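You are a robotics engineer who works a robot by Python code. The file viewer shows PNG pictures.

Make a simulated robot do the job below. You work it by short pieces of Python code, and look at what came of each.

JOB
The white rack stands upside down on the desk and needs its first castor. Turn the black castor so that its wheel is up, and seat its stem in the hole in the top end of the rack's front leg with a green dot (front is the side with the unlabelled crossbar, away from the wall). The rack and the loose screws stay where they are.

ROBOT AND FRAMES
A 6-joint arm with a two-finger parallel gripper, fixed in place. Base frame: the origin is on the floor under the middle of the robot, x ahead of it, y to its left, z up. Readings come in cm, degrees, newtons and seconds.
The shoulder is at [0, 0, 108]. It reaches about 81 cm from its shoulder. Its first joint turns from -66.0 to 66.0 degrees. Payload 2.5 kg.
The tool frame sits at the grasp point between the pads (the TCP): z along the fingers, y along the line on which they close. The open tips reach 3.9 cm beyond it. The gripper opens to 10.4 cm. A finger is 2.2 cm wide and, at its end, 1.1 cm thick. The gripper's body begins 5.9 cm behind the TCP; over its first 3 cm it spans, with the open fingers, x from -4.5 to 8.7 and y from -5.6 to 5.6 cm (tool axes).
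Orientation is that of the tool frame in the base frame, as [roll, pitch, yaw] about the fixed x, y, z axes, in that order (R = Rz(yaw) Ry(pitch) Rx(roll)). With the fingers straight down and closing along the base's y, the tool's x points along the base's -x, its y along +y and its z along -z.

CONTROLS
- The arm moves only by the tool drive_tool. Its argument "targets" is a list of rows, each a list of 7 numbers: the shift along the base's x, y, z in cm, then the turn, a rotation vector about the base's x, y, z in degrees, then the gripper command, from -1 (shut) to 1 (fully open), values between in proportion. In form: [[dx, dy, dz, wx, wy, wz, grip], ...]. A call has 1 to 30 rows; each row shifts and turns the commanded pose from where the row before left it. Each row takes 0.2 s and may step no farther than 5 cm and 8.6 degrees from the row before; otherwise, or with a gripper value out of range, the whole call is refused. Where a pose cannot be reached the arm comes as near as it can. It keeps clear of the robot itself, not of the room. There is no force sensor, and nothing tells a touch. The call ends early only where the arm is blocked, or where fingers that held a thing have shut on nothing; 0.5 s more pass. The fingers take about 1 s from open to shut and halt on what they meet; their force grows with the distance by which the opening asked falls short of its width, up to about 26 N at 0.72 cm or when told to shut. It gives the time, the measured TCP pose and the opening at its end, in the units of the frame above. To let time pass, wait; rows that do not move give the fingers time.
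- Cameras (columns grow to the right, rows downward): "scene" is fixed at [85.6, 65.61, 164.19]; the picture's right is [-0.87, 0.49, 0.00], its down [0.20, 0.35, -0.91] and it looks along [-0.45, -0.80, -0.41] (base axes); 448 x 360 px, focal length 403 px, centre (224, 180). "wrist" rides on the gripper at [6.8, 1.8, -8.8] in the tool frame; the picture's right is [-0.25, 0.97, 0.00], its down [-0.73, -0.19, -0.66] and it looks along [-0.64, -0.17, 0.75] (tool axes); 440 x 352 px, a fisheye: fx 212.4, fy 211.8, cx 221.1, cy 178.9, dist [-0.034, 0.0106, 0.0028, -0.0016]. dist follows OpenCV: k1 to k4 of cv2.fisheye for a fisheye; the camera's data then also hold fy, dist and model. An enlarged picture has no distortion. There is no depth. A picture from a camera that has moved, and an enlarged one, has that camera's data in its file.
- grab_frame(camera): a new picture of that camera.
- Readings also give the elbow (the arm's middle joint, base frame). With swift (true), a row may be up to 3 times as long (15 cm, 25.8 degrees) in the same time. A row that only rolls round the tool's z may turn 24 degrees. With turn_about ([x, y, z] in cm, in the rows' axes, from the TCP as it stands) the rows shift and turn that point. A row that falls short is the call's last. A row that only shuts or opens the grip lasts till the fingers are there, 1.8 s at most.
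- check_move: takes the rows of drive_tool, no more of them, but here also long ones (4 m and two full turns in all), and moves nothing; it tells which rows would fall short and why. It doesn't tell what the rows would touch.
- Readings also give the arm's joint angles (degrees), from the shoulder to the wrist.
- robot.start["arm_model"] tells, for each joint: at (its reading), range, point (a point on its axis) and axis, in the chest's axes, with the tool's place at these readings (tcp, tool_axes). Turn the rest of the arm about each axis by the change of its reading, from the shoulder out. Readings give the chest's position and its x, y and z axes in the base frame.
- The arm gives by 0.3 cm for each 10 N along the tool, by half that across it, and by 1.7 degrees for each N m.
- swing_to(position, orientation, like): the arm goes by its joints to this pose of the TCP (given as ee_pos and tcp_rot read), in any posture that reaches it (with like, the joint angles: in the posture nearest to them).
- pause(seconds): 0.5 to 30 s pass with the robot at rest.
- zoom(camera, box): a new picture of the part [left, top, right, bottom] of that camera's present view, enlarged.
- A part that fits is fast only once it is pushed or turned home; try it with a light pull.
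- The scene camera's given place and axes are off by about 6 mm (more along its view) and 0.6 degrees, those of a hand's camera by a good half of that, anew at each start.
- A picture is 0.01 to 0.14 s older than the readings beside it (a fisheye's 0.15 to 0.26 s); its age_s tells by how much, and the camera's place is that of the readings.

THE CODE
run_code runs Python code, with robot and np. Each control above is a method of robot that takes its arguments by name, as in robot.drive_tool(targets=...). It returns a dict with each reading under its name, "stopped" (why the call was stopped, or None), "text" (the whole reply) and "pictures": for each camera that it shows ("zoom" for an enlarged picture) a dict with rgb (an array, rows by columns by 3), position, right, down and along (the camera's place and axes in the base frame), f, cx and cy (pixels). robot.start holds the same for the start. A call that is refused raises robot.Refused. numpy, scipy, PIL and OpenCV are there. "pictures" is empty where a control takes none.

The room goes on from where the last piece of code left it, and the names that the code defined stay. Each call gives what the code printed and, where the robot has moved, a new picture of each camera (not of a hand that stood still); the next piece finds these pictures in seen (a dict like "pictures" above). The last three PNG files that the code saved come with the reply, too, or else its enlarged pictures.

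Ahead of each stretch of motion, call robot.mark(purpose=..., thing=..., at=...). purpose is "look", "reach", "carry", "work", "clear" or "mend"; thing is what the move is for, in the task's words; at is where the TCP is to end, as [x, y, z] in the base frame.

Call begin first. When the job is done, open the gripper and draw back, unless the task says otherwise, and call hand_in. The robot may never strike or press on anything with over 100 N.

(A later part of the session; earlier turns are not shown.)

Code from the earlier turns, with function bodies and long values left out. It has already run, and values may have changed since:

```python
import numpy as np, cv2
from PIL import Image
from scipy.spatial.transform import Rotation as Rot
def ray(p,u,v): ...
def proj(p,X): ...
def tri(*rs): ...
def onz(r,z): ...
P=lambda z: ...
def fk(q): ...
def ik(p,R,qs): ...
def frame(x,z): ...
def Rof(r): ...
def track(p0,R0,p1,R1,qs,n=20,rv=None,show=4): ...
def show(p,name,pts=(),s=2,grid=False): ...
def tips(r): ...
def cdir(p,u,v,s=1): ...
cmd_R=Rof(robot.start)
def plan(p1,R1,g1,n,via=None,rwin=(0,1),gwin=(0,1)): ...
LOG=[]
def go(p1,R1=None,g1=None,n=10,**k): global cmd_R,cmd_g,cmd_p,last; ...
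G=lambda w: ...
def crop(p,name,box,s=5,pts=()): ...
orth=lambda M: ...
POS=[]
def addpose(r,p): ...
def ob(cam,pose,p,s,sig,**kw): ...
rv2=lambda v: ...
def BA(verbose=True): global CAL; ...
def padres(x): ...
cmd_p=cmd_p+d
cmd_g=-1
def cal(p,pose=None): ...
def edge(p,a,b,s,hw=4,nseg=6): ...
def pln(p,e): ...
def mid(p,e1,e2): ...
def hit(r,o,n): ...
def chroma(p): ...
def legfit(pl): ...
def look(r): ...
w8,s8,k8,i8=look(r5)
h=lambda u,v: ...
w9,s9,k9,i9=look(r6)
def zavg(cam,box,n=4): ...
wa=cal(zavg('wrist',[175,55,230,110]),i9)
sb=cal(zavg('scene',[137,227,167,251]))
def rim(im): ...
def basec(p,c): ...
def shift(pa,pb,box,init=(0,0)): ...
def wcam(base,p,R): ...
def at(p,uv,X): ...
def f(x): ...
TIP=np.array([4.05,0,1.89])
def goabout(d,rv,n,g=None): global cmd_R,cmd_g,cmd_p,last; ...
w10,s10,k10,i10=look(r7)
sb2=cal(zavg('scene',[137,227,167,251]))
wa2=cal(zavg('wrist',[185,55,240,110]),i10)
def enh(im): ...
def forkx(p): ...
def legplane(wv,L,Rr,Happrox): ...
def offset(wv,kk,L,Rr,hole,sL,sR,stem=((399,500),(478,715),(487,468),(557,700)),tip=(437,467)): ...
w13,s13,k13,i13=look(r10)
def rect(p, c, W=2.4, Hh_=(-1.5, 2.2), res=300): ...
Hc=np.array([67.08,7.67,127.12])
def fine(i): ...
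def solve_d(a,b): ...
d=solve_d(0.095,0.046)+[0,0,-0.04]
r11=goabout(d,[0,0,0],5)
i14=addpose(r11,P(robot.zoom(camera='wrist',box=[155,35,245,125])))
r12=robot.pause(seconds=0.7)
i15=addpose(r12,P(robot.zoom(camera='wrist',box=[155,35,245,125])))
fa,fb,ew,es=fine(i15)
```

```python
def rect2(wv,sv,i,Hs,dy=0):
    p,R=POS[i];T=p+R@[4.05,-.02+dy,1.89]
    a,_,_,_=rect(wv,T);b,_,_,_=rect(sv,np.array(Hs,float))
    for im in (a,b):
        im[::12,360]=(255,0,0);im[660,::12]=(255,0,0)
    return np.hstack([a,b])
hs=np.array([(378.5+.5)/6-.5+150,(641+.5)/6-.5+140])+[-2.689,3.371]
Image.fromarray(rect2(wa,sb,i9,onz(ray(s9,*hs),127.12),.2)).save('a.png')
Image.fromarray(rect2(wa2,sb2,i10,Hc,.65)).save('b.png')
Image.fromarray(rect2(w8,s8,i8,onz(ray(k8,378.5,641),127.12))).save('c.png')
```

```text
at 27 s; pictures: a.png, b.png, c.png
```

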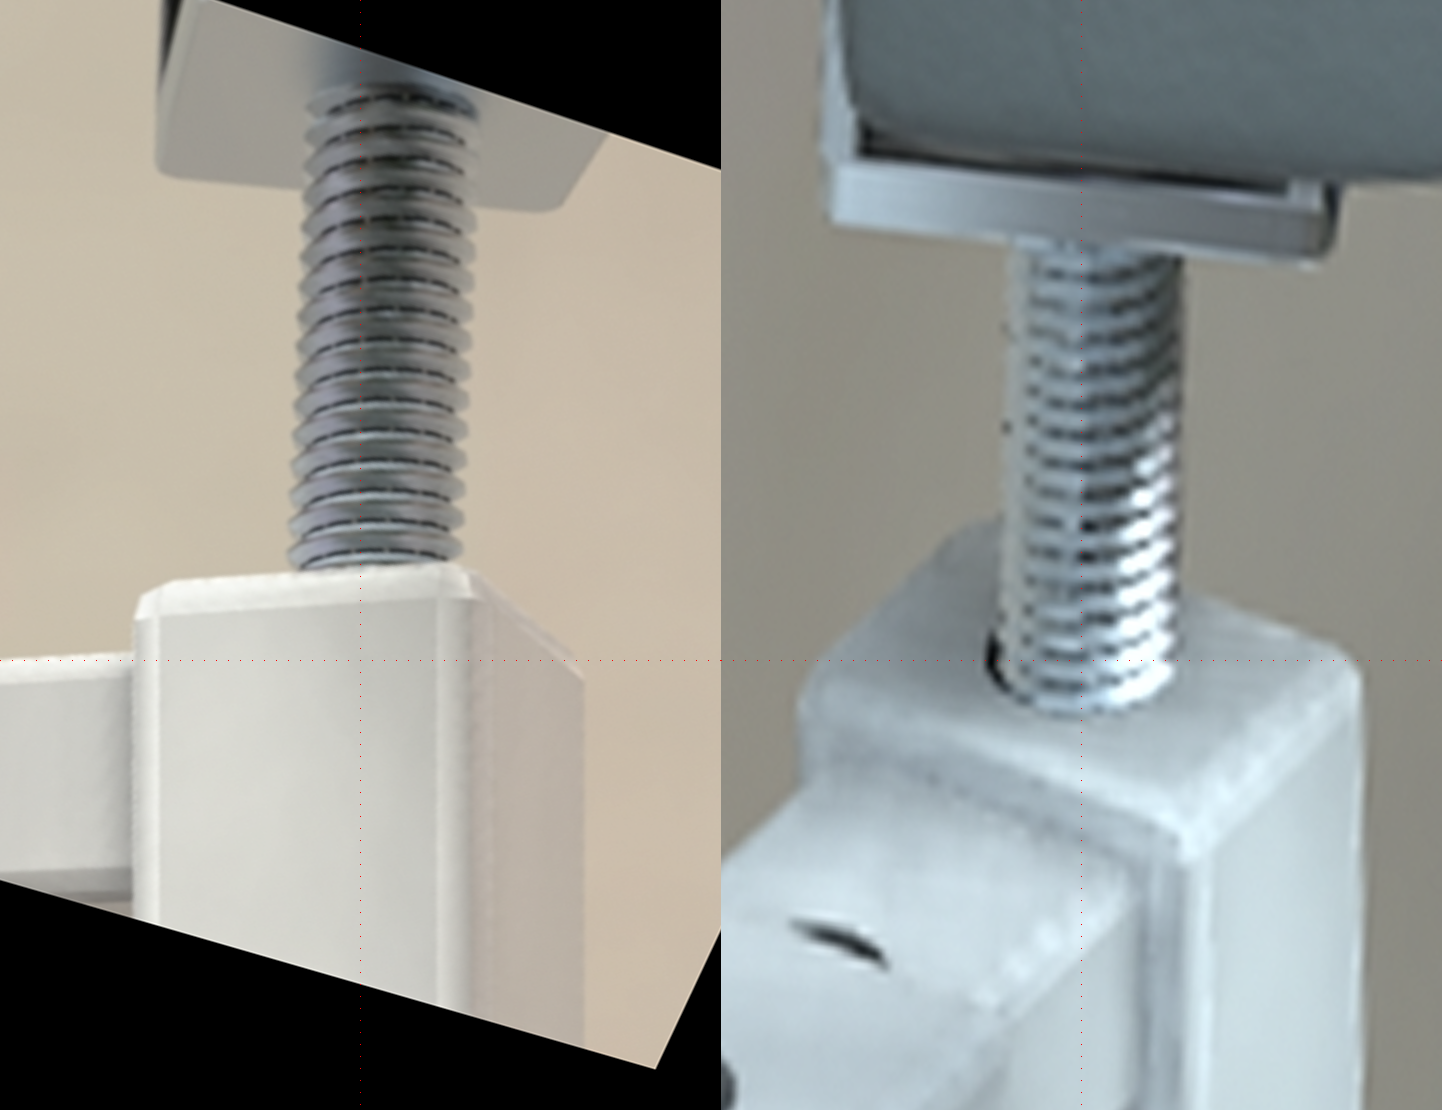

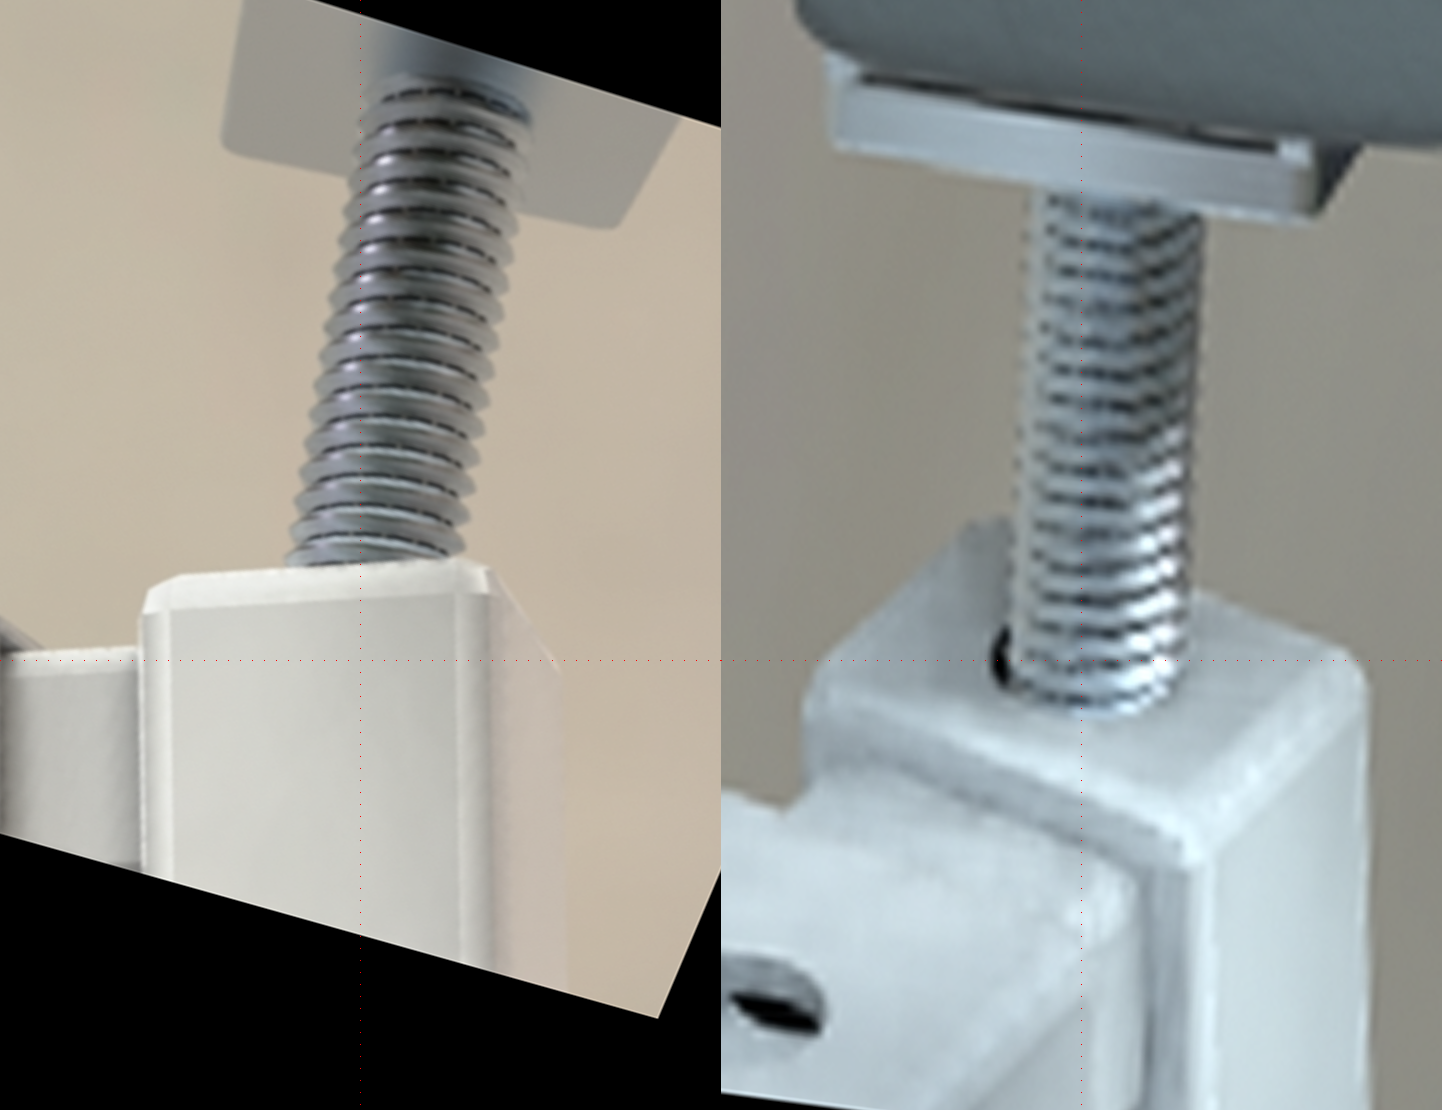

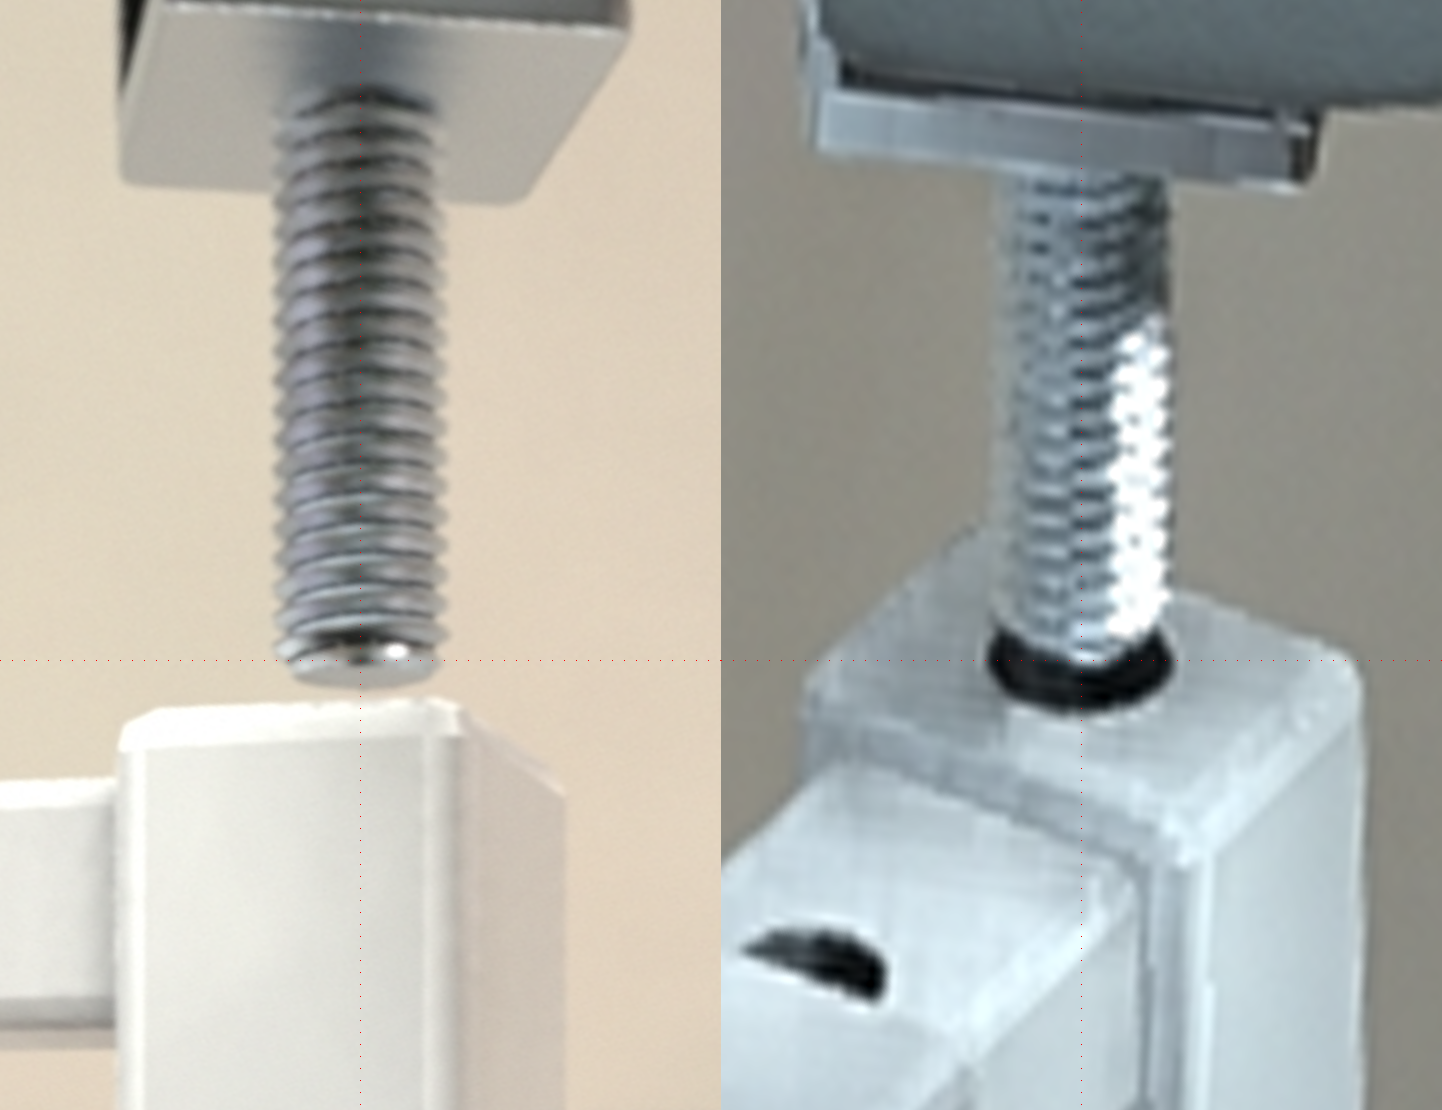

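```python
def rowsgo(ds,g=None):
    global cmd_p,last,cmd_g
    g=cmd_g if g is None else g
    last=robot.drive_tool(targets=[[*map(float,d),0,0,0,g] for d in ds]);cmd_p=cmd_p+np.sum(ds,0);cmd_g=g;LOG.append((cmd_p,cmd_R,last))
    print(last['stopped'],last['time'],last['ee_pos'],last['width'],last['joint angles'],'cmd tip',cmd_p+cmd_R@TIP)
    print('err tool',cmd_R.T@(np.array(last['ee_pos'])-cmd_p),cmd_R.T@(fk(last['joint angles'])[0]-cmd_p),cmd_R.T@np.degrees(Rot.from_matrix(Rof(last)@cmd_R.T).as_rotvec()))
    return last
def settle(t=0.5):
    global fa,fb,ew,es
    r=robot.pause(seconds=t);i=addpose(r,P(robot.zoom(camera='wrist',box=[155,35,245,125])));fa,fb,ew,es=fine(i);return i
robot.mark(purpose='work',thing='black castor stem into the hole of the front leg with the green dot',at=[float(v) for v in cmd_p+[0.1,0.05,-0.35]])
rowsgo([[.055,.025,0]]*2+[[0,0,-.03]]*2+[[0,0,-.07]]*4)
i16=settle()
```

```text
None 29.3 [65.59, 8.66, 131.19] 2.75 [-22.5, 44.3, 0.0, 48.7, -109.9, 65.1, 76.1] cmd tip [ 67.223   7.644 127.018]
err tool [-0.122 -0.038 -0.033] [ 0.082 -0.131  0.092] [-0.1 -0.   0. ]
pose 13 [ 65.609   8.557 131.016] [65.59, 8.64, 131.19] [-0.082  0.139  0.109]
e wrist [-0.677 -0.736  0.   ] e scene [-0.955  0.298  0.   ]
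at 30 s; pictures: scene, wrist, c.png
```

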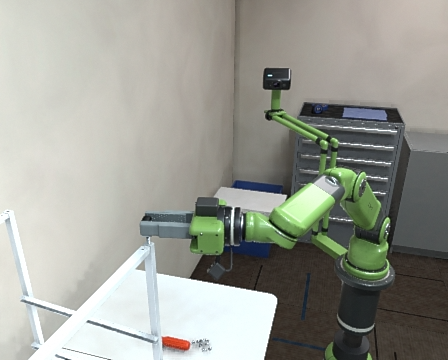

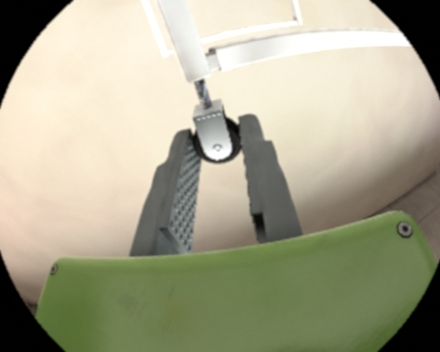

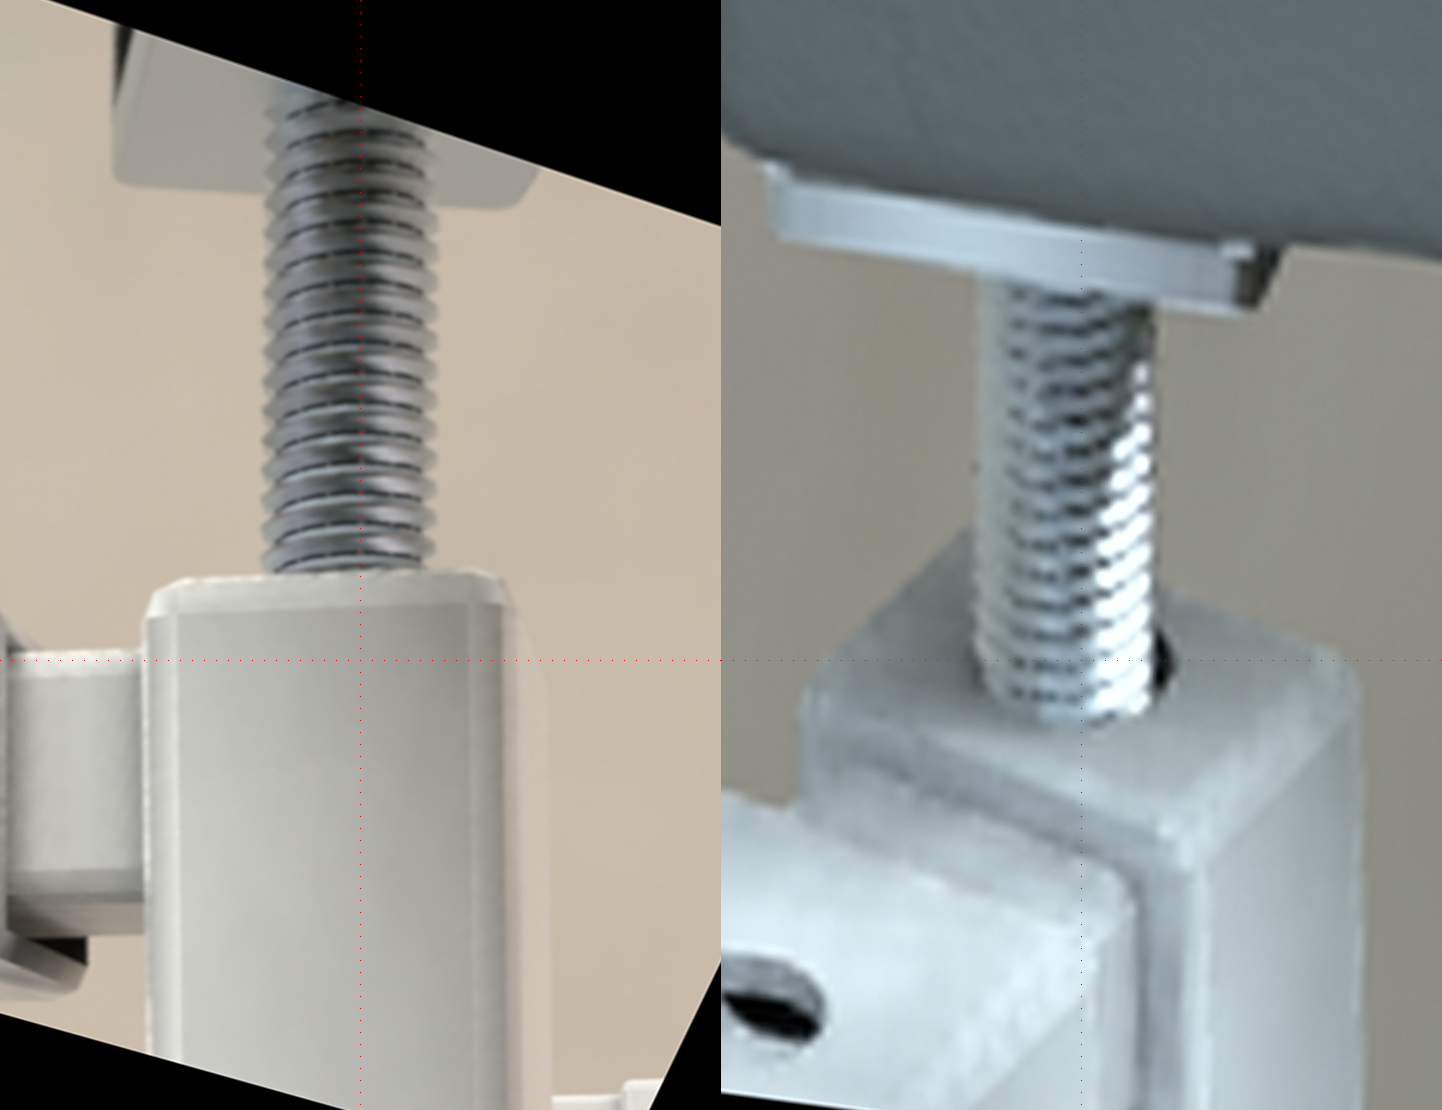

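```python
d=solve_d(0.02,0.05)
rowsgo([d/2+[0,0,-.01]]*2+[[0,0,-.05]]*3)
i17=settle()
```

```text
None 30.9 [65.48, 8.61, 130.98] 2.75 [-22.6, 44.0, 0.0, 49.5, -110.6, 65.2, 76.8] cmd tip [ 67.176   7.66  126.848]
err tool [-0.082 -0.127 -0.05 ] [-0.081 -0.131  0.006] [ 0.1   -0.395  0.064]
pose 14 [ 65.379   8.568 130.923] [65.49, 8.64, 130.98] [-0.008  0.045 -0.155]
e wrist [-0.678 -0.735  0.   ] e scene [-0.955  0.298  0.   ]
at 31 s; pictures: scene, wrist, c.png
```

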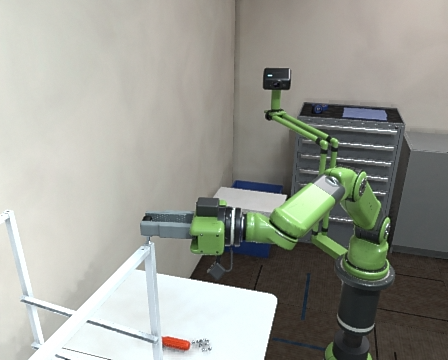

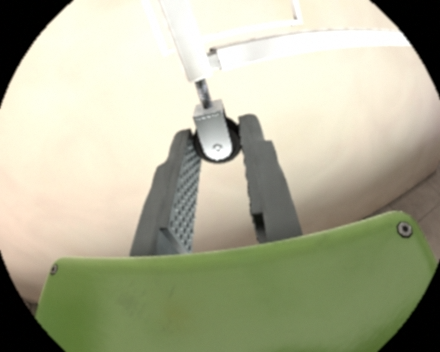

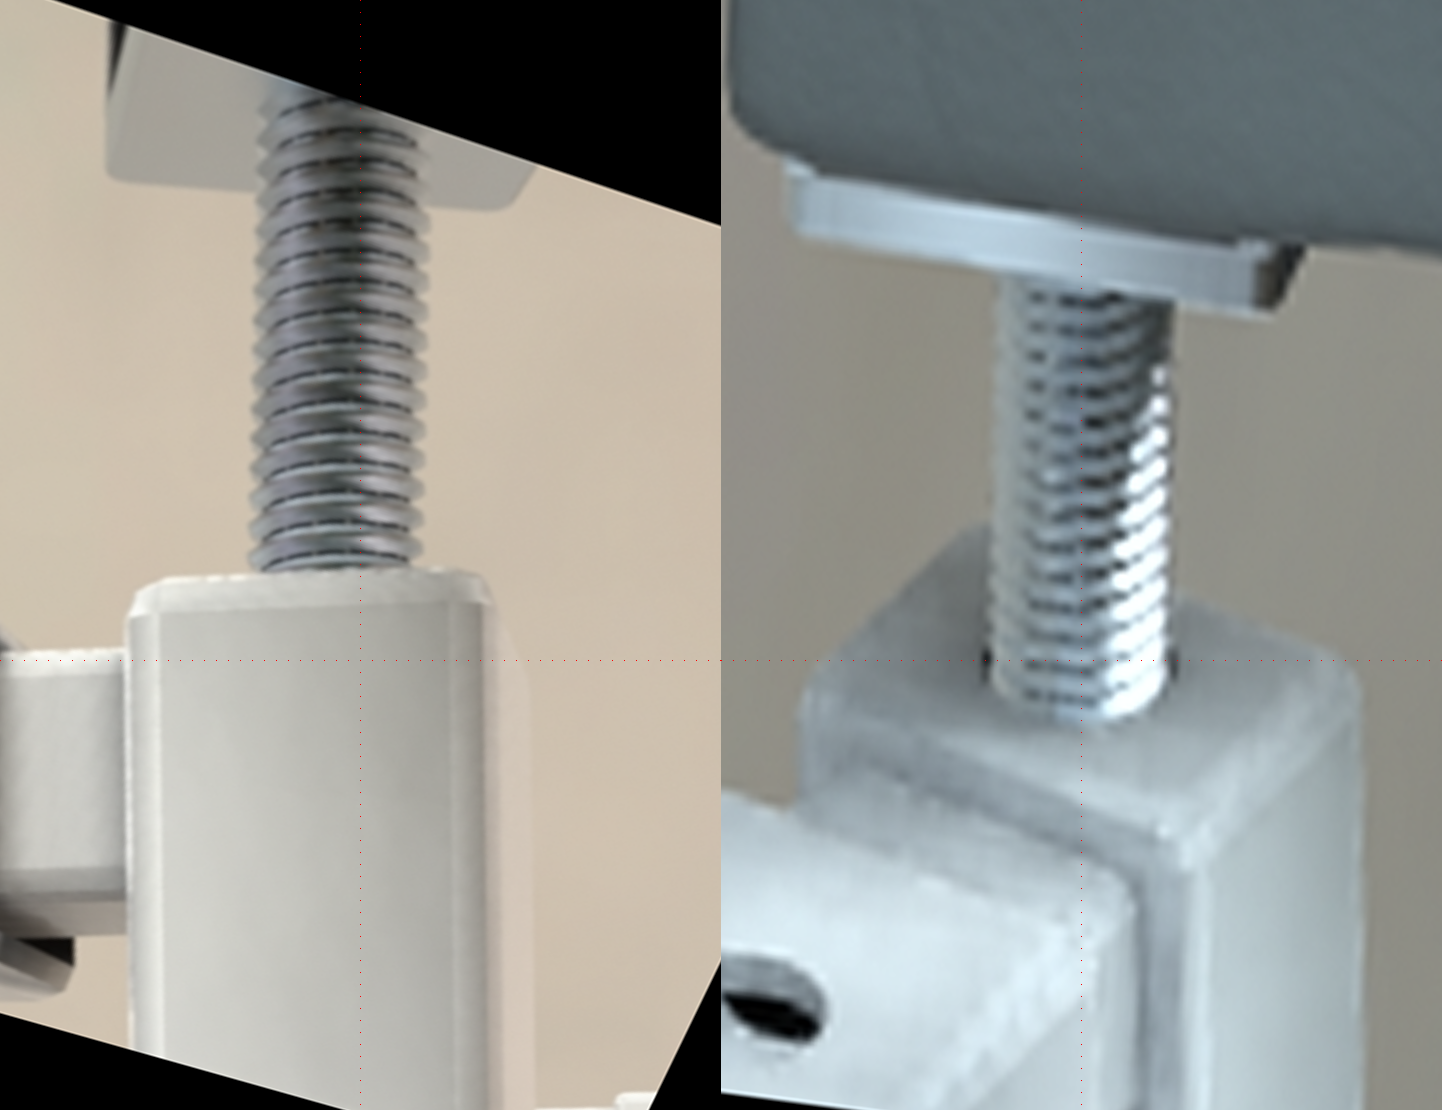

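```python
Ry=lambda y:frame([0,0,-1],[np.cos(np.radians(y)),np.sin(np.radians(y)),0])
Tc=cmd_p+cmd_R@TIP;qn=np.array(last['joint angles'])
q=np.array([9,42,0,52,-70,-58,100.]);QF={}
for y in range(54,-44,-6):
    q,e=ik(Tc-Ry(y)@TIP,Ry(y),q);QF[y]=q;print(y,q.round(0),round(e,2))
for lift in (3,):
    qa,_=ik(Tc+[0,0,lift]-Ry(-20)@TIP,Ry(-20),qn);qb,_=ik(Tc+[0,0,lift]-Ry(48)@TIP,Ry(48),QF[48]);print(qa,qb)
    for s in np.linspace(0,1,11):
        p,R=fk(qa+(qb-qa)*s);ax_=p+R@[.1,0,1.89];print(round(s,1),(ax_-[0,0,4]-Hc).round(1),R[:,2].round(2),R[:,0].round(2))
```

```text
54 [ 11.  54.   0.  29. -71. -77. 119.] 0.0
48 [ 10.  46.   0.  45. -70. -68. 107.] 0.0
42 [  8.  41.   0.  55. -69. -59.  98.] 0.0
36 [  7.  37.   0.  63. -66. -51.  89.] 0.0
30 [  4.  34.   0.  68. -62. -42.  80.] 0.0
24 [  2.  31.   0.  72. -55. -34.  69.] 0.0
18 [ -1.  30.   0.  75. -43. -26.  54.] 0.0
12 [ -4.  29.   0.  77. -23. -20.  32.] 0.0
6 [ -7.  29.   0.  77.   8. -18.   2.] 0.0
0 [-10.  29.   0.  77.  38. -21. -26.] 0.0
-6 [-13.  30.   0.  75.  60. -27. -44.] 0.0
-12 [-16.  32.   0.  72.  75. -35. -54.] 0.0
-18 [-18.  34.   0.  67.  86. -44. -59.] 0.0
-24 [-20.  38.   0.  61.  95. -52. -63.] 0.0
-30 [-22.  42.   0.  54. 102. -61. -67.] 0.0
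-36 [-23.  47.   0.  43. 109. -70. -70.] 0.0
-42 [-25.  57.   0.  24. 116. -79. -78.] 0.0
[ -18.72    35.131    0.      59.467 -107.505   45.298   85.551] [  9.995  47.653   0.     35.859 -75.266 -68.36  116.388]
0.0 [ 0.1 -0.   2.7] [ 0.94 -0.34 -0.  ] [ 0. -0. -1.]
0.1 [2.1 0.4 2.6] [ 0.97 -0.23 -0.01] [-0.    0.01 -1.  ]
0.2 [3.7 0.8 2.6] [ 0.99 -0.11 -0.01] [-0.01  0.03 -1.  ]
0.3 [4.8 1.2 2.6] [ 1.    0.01 -0.01] [-0.01  0.04 -1.  ]
0.4 [5.4 1.5 2.7] [ 0.99  0.13 -0.  ] [-0.01  0.05 -1.  ]
0.5 [5.6 1.7 2.9] [0.97 0.25 0.  ] [-0.01  0.06 -1.  ]
0.6 [5.4 1.8 3.1] [0.93 0.36 0.01] [-0.01  0.07 -1.  ]
0.7 [4.6 1.7 3.2] [0.88 0.47 0.02] [-0.02  0.06 -1.  ]
0.8 [3.5 1.4 3.2] [0.82 0.57 0.02] [-0.01  0.05 -1.  ]
0.9 [1.9 0.8 3. ] [0.75 0.66 0.01] [-0.01  0.03 -1.  ]
1.0 [ 0.1 -0.   2.7] [ 0.67  0.74 -0.  ] [ 0. -0. -1.]
at 31 s; pictures: none, as the robot has not moved
```

```python
robot.mark(purpose='mend',thing='black castor',at=[float(v) for v in cmd_p+[0,0,2.8]])
rowsgo([[0,0,.15]]*4)
i18=settle()
```

```text
None 32.6 [65.72, 8.68, 131.33] 2.75 [-22.6, 44.4, 0.0, 47.9, -109.3, 65.2, 75.1] cmd tip [ 67.176   7.66  127.448]
err tool [0.168 0.062 0.114] [ 0.269 -0.055  0.076] [ 0. -0. -0.]
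pose 15 [ 65.661   8.673 131.24 ] [65.71, 8.67, 131.37] [-0.034  0.03  -0.058]
e wrist [-0.678 -0.735  0.   ] e scene [-0.955  0.298  0.   ]
at 33 s; pictures: scene, wrist, c.png
```

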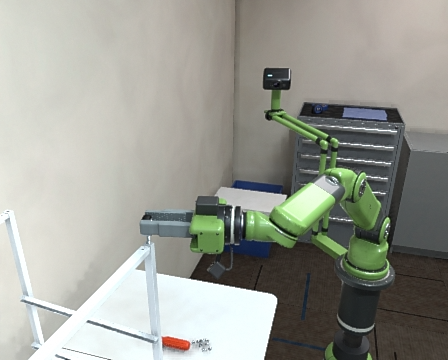

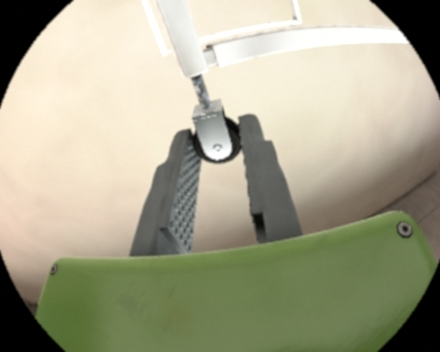

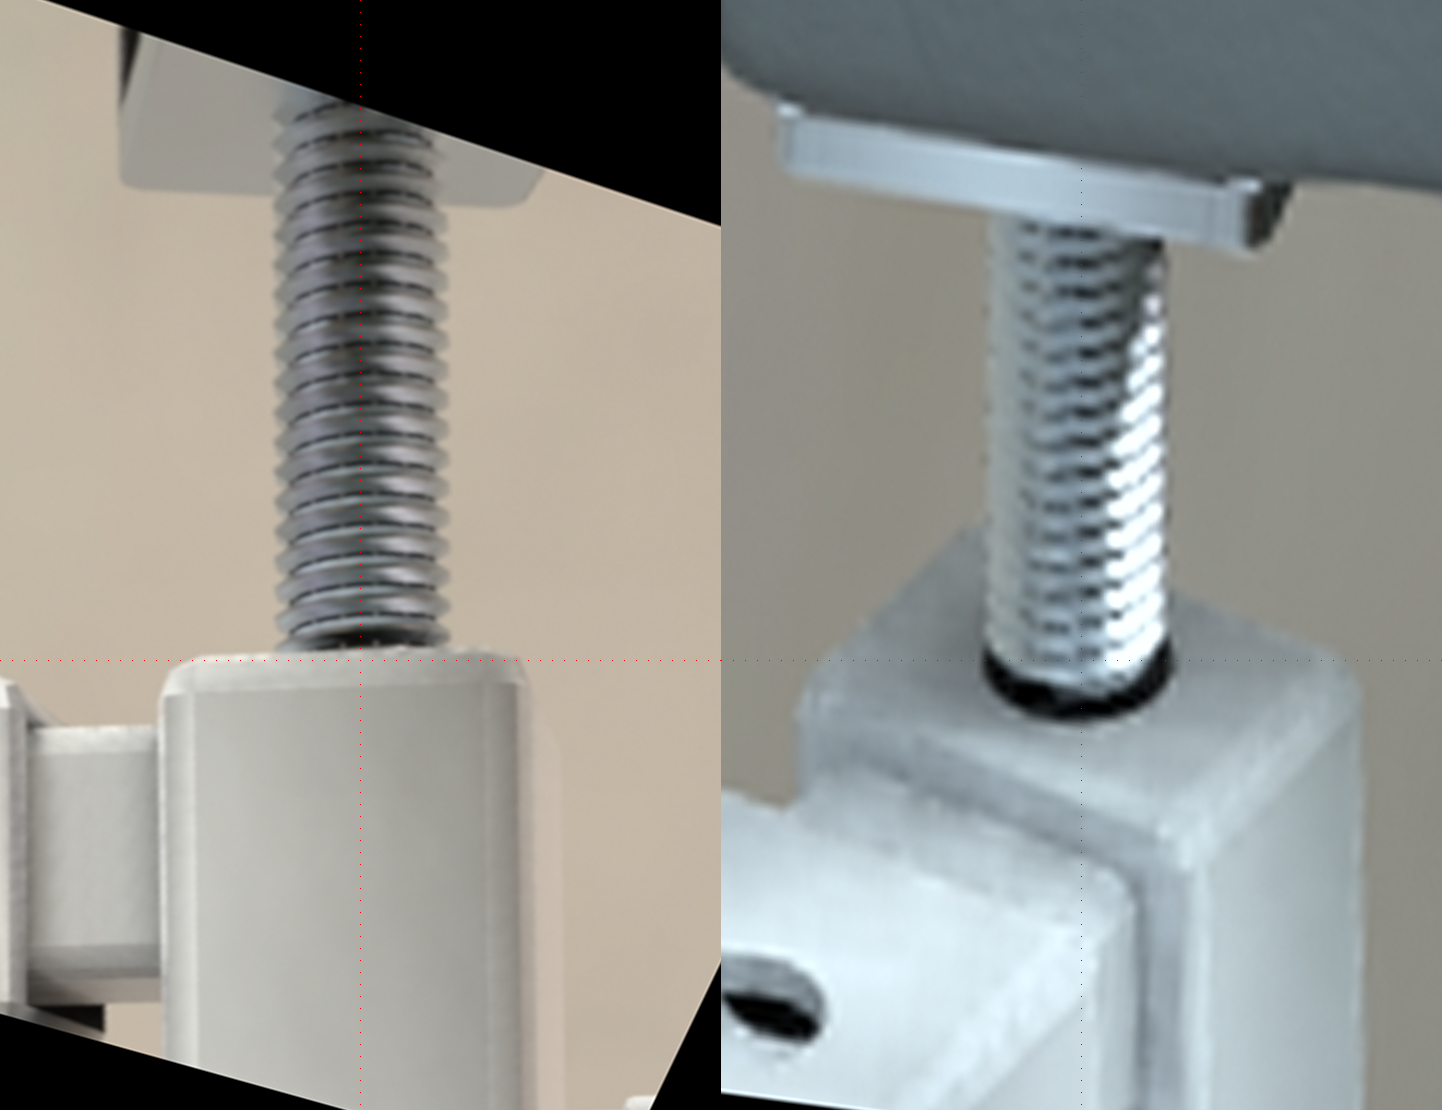

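```python
goabout([0,0,2.6],[0,0,8],5)
Hc=np.array([67.10,7.68,127.12])
R2=Ry(50);p2=np.array([67.15,7.66,129.6])-R2@TIP
qb,_=ik(p2,R2,QF[48]);eul=[90.,90.,140.]
print(qb,np.degrees(Rot.from_matrix(Rot.from_euler('xyz',eul,degrees=True).as_matrix()@R2.T).as_rotvec()))
robot.mark(purpose='mend',thing='black castor',at=[float(v) for v in p2])
r=robot.swing_to(position=[float(v) for v in p2],orientation=[0.,90.,50.],like=[float(v) for v in qb]);print(r['text'])
cmd_p,cmd_R=p2,R2;last=r
print(np.array(r['ee_pos'])-p2,R2.T@np.degrees(Rot.from_matrix(Rof(r)@R2.T).as_rotvec()))
```

```text
None 34.6 [65.39, 8.51, 134.05] 2.75 [-20.5, 38.4, 0.0, 53.5, -106.2, 53.2, 78.8]
err tool [ 0.048  0.015 -0.088] [ 0.105  0.028 -0.017] [ 0.2 -0.   0. ]
[ 10.439  50.227   0.     31.223 -75.002 -71.511 119.603] [0. 0. 0.]
Traceback (most recent call last):
  File "code42", line 8, in <module>
    r=robot.swing_to(position=[float(v) for v in p2],orientation=[0.,90.,50.],like=[float(v) for v in qb]);print(r['text'])
Refused: it found no way there; nothing moved
at 35 s; pictures: scene, wrist
```

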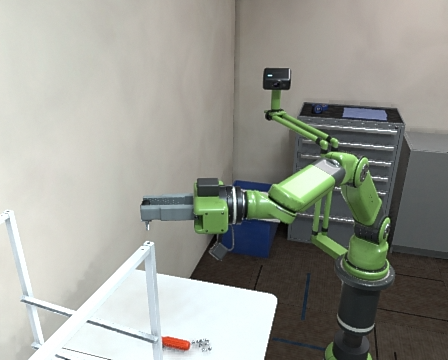

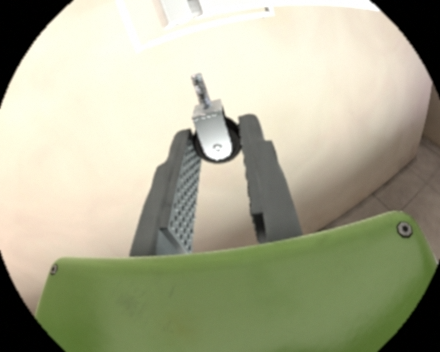

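```python
def rows_from(path,g=None):
    g=cmd_g if g is None else g;pp,RR=cmd_p,cmd_R;rows=[]
    for i,(p,R) in enumerate(path):
        gi=g[i] if hasattr(g,'__len__') else g
        rows.append([float(v) for v in np.r_[p-pp,np.degrees(Rot.from_matrix(R@RR.T).as_rotvec()),gi]]);pp,RR=p,R
    return rows
qn=np.array(last['joint angles']);qa,_=ik(cmd_p,cmd_R,qn)
for y in (50,45,40):
    R2=Ry(y);p2=np.array([67.15,7.66,130])-R2@TIP;qb,_=ik(p2,R2,QF[48])
    path=[fk(qa+(qb-qa)*s) for s in np.linspace(0,1,15)[1:]]
    print(y,robot.check_move(targets=rows_from(path))['text'])
    path+=[(np.array([67.15,7.66,127])-Ry(yy)@TIP,Ry(yy)) for yy in np.linspace(y,-40,14)]
    print('  and back',robot.check_move(targets=rows_from(path))['text'])
    print('  direct',robot.check_move(targets=rows_from([(p2,R2)]))['text'])
```

```text
50 every row is in reach
  and back every row is in reach
  direct would fall short: row 1 (row 1: joint 4 at its end (1 is at the shoulder); short by 1.5 cm and 46.0 degrees; another posture of the arm reaches the last pose)
45 would fall short: row 7 (row 7: the arm can't take that pose from this posture; short by 0.1 cm and 4.0 degrees; another posture of the arm reaches the last pose)
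  and back would fall short: row 7 (row 7: the arm can't take that pose from this posture; short by 0.1 cm and 4.0 degrees; another posture of the arm reaches the last pose)
  direct would fall short: row 1 (row 1: joint 4 at its end (1 is at the shoulder); short by 1.3 cm and 40.0 degrees; another posture of the arm reaches the last pose)
40 every row is in reach
  and back every row is in reach
  direct would fall short: row 1 (row 1: joint 4 at its end (1 is at the shoulder); short by 1.2 cm and 35.0 degrees; another posture of the arm reaches the last pose)
at 35 s; pictures: scene, wrist
```

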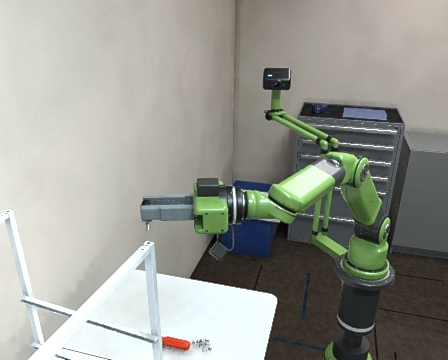

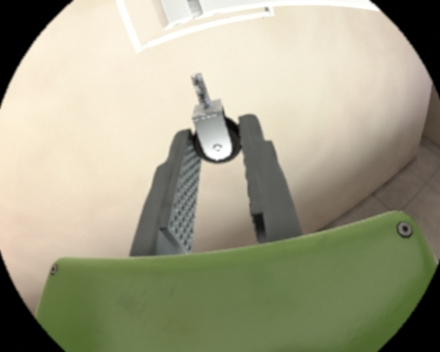

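```python
R2=Ry(50);p2=np.array([67.15,7.66,128.6])-R2@TIP;qb,_=ik(p2,R2,QF[48])
for n in (13,14,15,16):
    qs=[qa+(qb-qa)*s+np.sin(np.pi*s)*np.array([0,-10,0,15,0,0,0]) for s in np.linspace(0,1,n+1)[1:]]
    path=[fk(q) for q in qs]
    back=[(np.array([67.15,7.66,127])-Ry(yy)@TIP,Ry(yy)) for yy in np.linspace(50,-40,14)]
    rows=np.array(rows_from(path))
    print(n,[round(q[5],1) for q in qs if abs(q[5])<10],np.linalg.norm(rows[:,3:6],axis=1).max(),robot.check_move(targets=rows_from(path+back))['text'])
for p,R in path: print('tip',(p+R@[.1,0,1.89]-[0,0,4]-Hc).round(1),'cam',(p+R@[6.9,1.95,-9.3]-Hc).round(1),R[:,2].round(2))
```

```text
13 [np.float64(5.2), np.float64(-4.3)] 5.946997624366789 would fall short: row 6 (row 6: the arm can't take that pose from this posture; short by 0.1 cm and 4.0 degrees; another posture of the arm reaches the last pose)
14 [np.float64(8.6), np.float64(-0.2), np.float64(-9.1)] 5.5224151834298265 every row is in reach
15 [np.float64(3.3), np.float64(-5.0)] 5.153818220949481 would fall short: row 7 (row 7: the arm can't take that pose from this posture; short by 0.1 cm and 4.0 degrees; another posture of the arm reaches the last pose)
16 [np.float64(6.4), np.float64(-1.4), np.float64(-9.1)] 4.83252855187908 every row is in reach
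tip [ 0.8 -0.1  2.9] cam [-9.   5.6  0.2] [ 0.94 -0.35 -0.01]
tip [ 1.4 -0.   2.9] cam [-9.   4.9  0.3] [ 0.96 -0.27 -0.02]
tip [1.9 0.1 2.8] cam [-9.   4.2  0.3] [ 0.98 -0.19 -0.03]
tip [2.1 0.3 2.7] cam [-9.   3.5  0.4] [ 0.99 -0.11 -0.04]
tip [2.3 0.6 2.6] cam [-9.1  2.9  0.4] [ 1.   -0.03 -0.05]
tip [2.5 0.9 2.5] cam [-9.2  2.3  0.5] [ 1.    0.06 -0.06]
tip [2.5 1.2 2.5] cam [-9.2  1.8  0.5] [ 0.99  0.14 -0.06]
tip [2.6 1.5 2.6] cam [-9.2  1.2  0.6] [ 0.97  0.22 -0.06]
tip [2.6 1.7 2.7] cam [-9.1  0.5  0.6] [ 0.95  0.3  -0.05]
tip [2.5 1.9 2.8] cam [-9.  -0.2  0.6] [ 0.92  0.38 -0.04]
tip [2.4 2.  2.9] cam [-8.8 -1.   0.6] [ 0.89  0.46 -0.03]
tip [2.2 1.9 2.9] cam [-8.7 -2.   0.4] [ 0.85  0.53 -0.02]
tip [1.9 1.7 2.8] cam [-8.5 -3.1  0.2] [ 0.8  0.6 -0. ]
tip [1.5 1.3 2.5] cam [-8.5 -4.3 -0.2] [0.75 0.66 0.  ]
tip [0.8 0.7 2.1] cam [-8.5 -5.8 -0.7] [0.7  0.71 0.  ]
tip [ 0.1 -0.   1.4] cam [-8.6 -7.3 -1.4] [ 0.64  0.77 -0.  ]
at 35 s; pictures: scene, wrist
```

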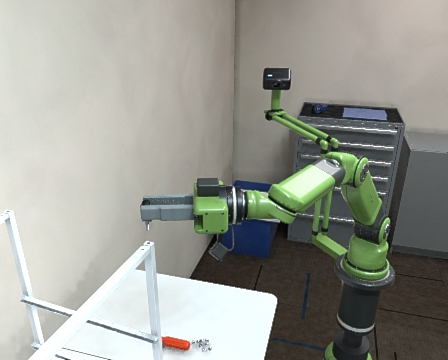

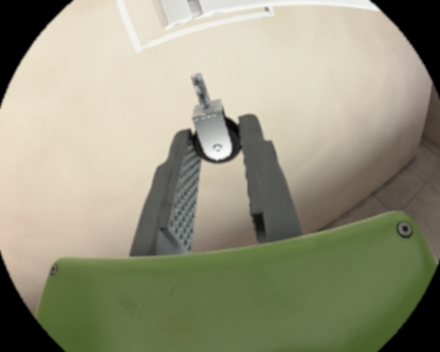

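```python
ss=list(np.linspace(0,1,15)[1:13])+[.92,.965,.99,1]
path=[fk(qa+(qb-qa)*s+np.sin(np.pi*s)*np.array([0,-10,0,15,0,0,0])) for s in ss];path[-1]=(p2,R2)
t=robot.check_move(targets=rows_from(path+back))['text'];print(t)
def run(path,g=None):
    global cmd_p,cmd_R,cmd_g,last
    rows=rows_from(path,g);last=robot.drive_tool(targets=rows);cmd_p,cmd_R=path[-1];cmd_g=rows[-1][6];LOG.append((cmd_p,cmd_R,last))
    print(last['stopped'],last['time'],last['ee_pos'],last['width'],last['joint angles'],'cmd tip',cmd_p+cmd_R@TIP)
    print('err tool',cmd_R.T@(np.array(last['ee_pos'])-cmd_p),cmd_R.T@(fk(last['joint angles'])[0]-cmd_p),cmd_R.T@np.degrees(Rot.from_matrix(Rof(last)@cmd_R.T).as_rotvec()))
if 'every row' in t:
    robot.mark(purpose='mend',thing='black castor',at=[float(v) for v in p2])
    run(path);r=robot.pause(seconds=1.5)
    w19=P(robot.zoom(camera='wrist',box=[135,5,255,125]));i19=addpose(r,w19);w19=cal(w19,i19);show(w19,'a.png',[Hc])
    s19=cal(P(robot.zoom(camera='scene',box=[115,200,190,260])));k19=crop(s19,'b.png',(150,140,280,290),6,[Hc])
```

```text
every row is in reach
None 38.2 [65.86, 6.19, 132.59] 2.75 [10.6, 49.0, 0.0, 36.4, -72.6, -71.3, 115.1] cmd tip [ 67.15   7.66 128.6 ]
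err tool [ 0.06   0.043 -0.065] [ 0.173 -0.083 -0.137] [ 0.1   -0.213  0.211]
pose 16 [ 65.806   6.09  132.451] [65.87, 6.22, 132.57] [-0.209 -0.002  0.185]
at 40 s; pictures: scene, wrist, a.png, b.png
```

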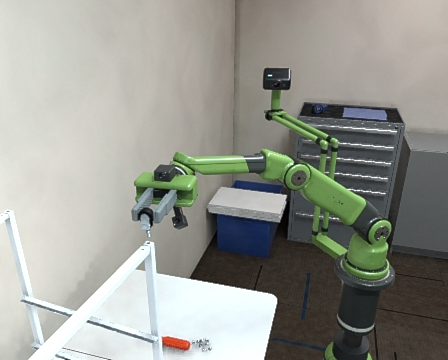

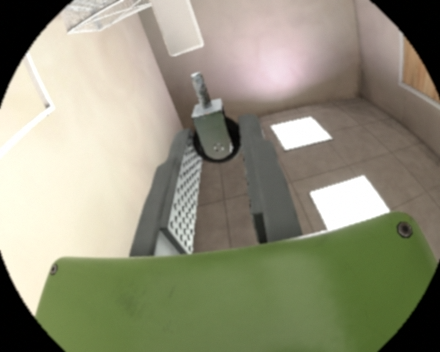

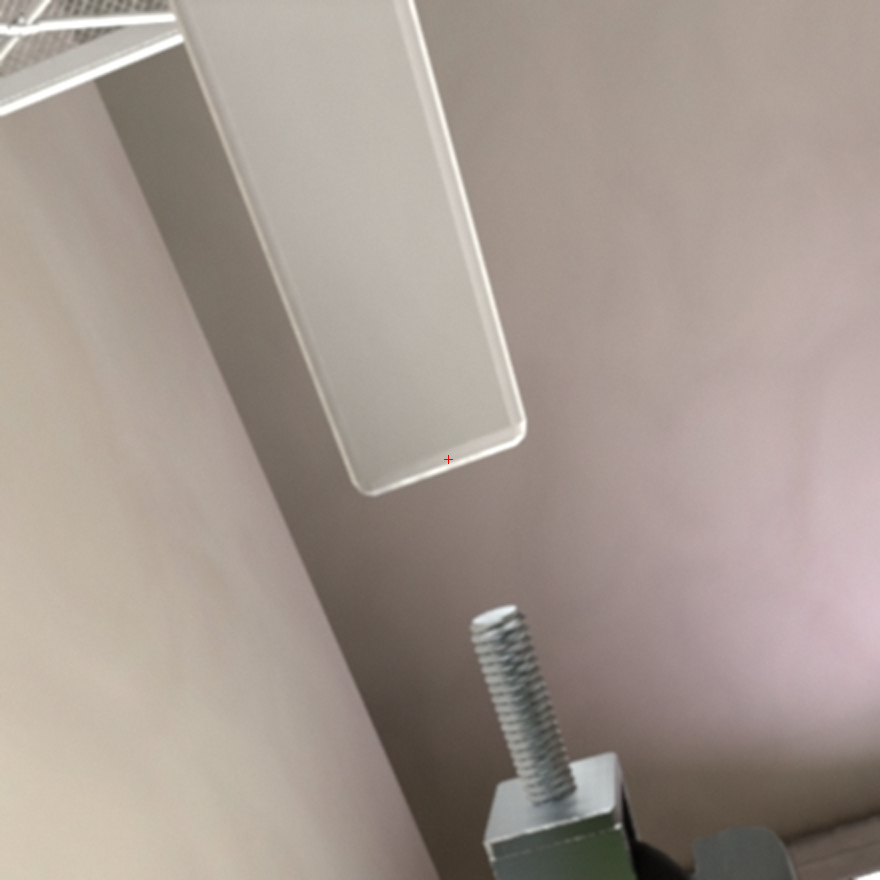

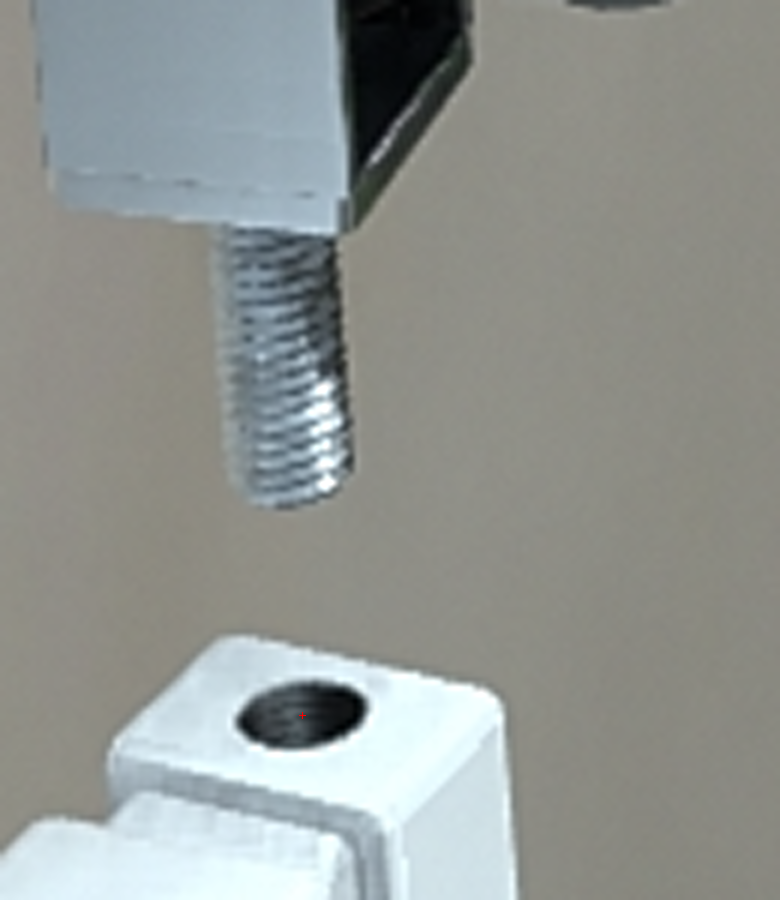

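```python
d19=offset(w19,k19,(349,478),(526,422),(301.5,715),((209,250),(226,470)),((338,250),(355,465)),stem=((471,645),(527,795),(526,620),(573,770)),tip=(495,616))
fa,fb,ew,es=fine(i19)
```

```text
H [ 67.072   7.575 127.051] H-T [ 0.051  0.026 -1.356] tool [ 1.356 -0.023  0.053] axis tool [-0.999  0.015  0.032]
e wrist [ 0.645 -0.764  0.   ] e scene [-0.955  0.298  0.   ]
at 40 s; pictures: c.png
```

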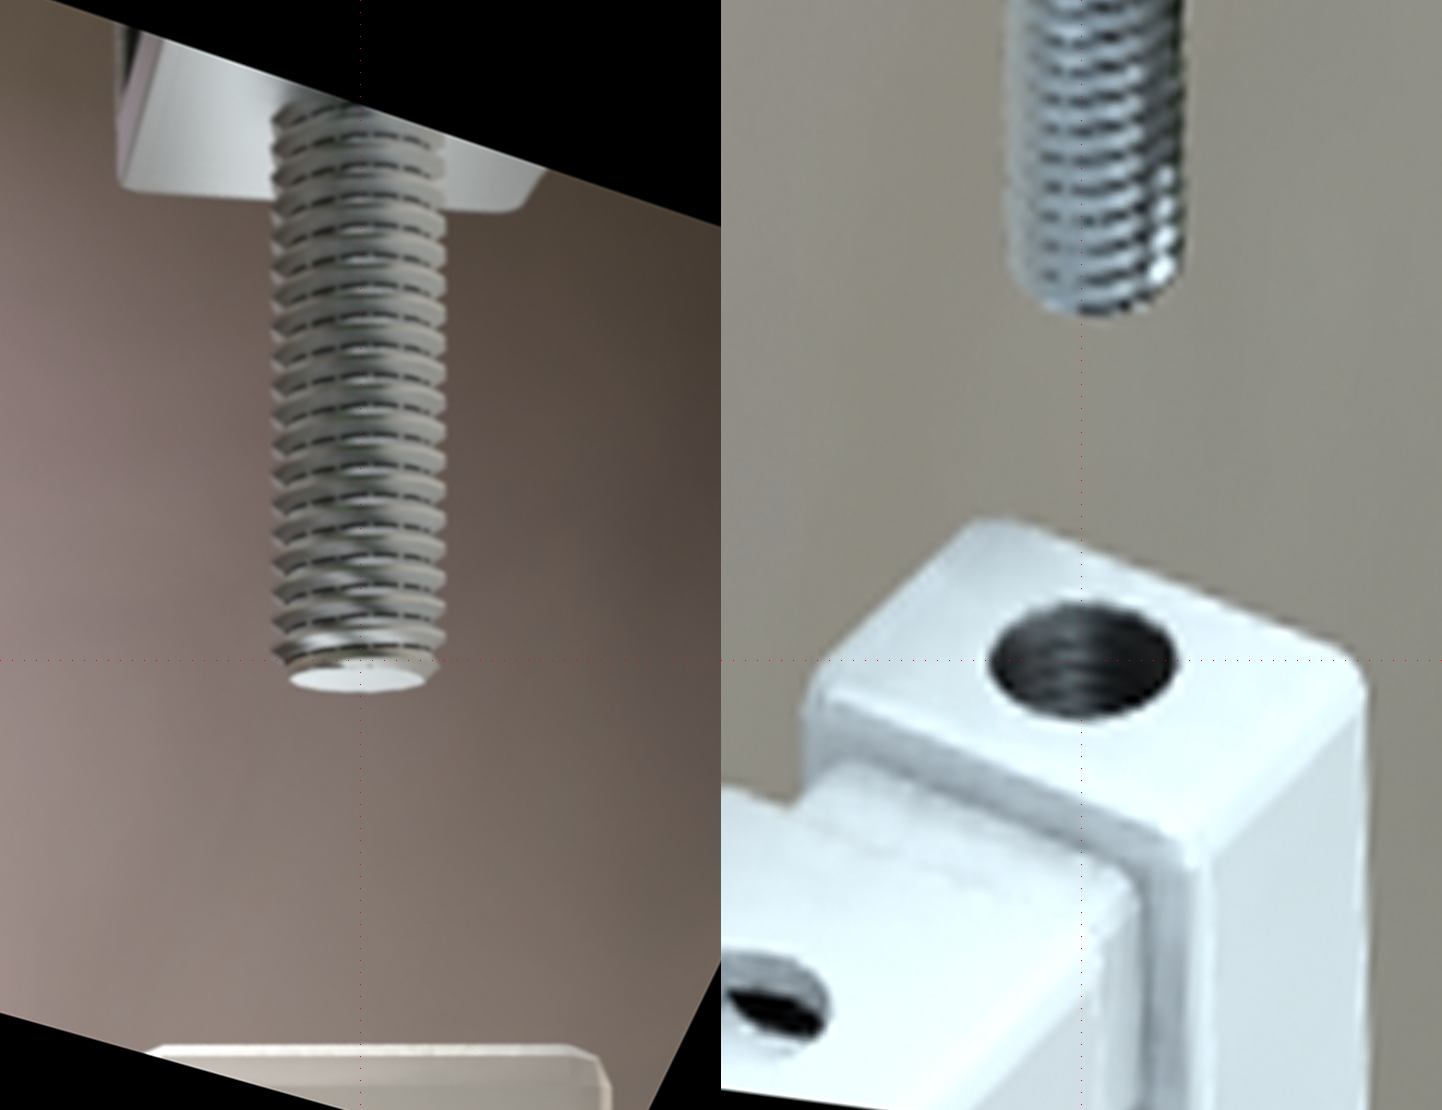

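```python
robot.mark(purpose='work',thing='black castor stem into the hole of the front leg with the green dot',at=[float(v) for v in cmd_p+[0.04,0.02,-1.52]])
rowsgo([[.02,.01,-.2],[.02,.01,-.35],[0,0,-.35],[0,0,-.25],[0,0,-.15],[0,0,-.12],[0,0,-.1]])
i20=settle()
```

```text
None 41.4 [65.87, 6.24, 131.2] 2.75 [10.5, 48.4, 0.0, 40.7, -70.2, -71.1, 110.5] cmd tip [ 67.19   7.68 127.08]
err tool [-0.07   0.086 -0.062] [-0.014 -0.056 -0.071] [ 0.1   -0.589  0.113]
pose 17 [ 65.95    6.152 131.199] [65.86, 6.24, 131.2] [-0.122  0.128  0.087]
e wrist [ 0.646 -0.763  0.   ] e scene [-0.955  0.298  0.   ]
at 42 s; pictures: scene, wrist, c.png
```

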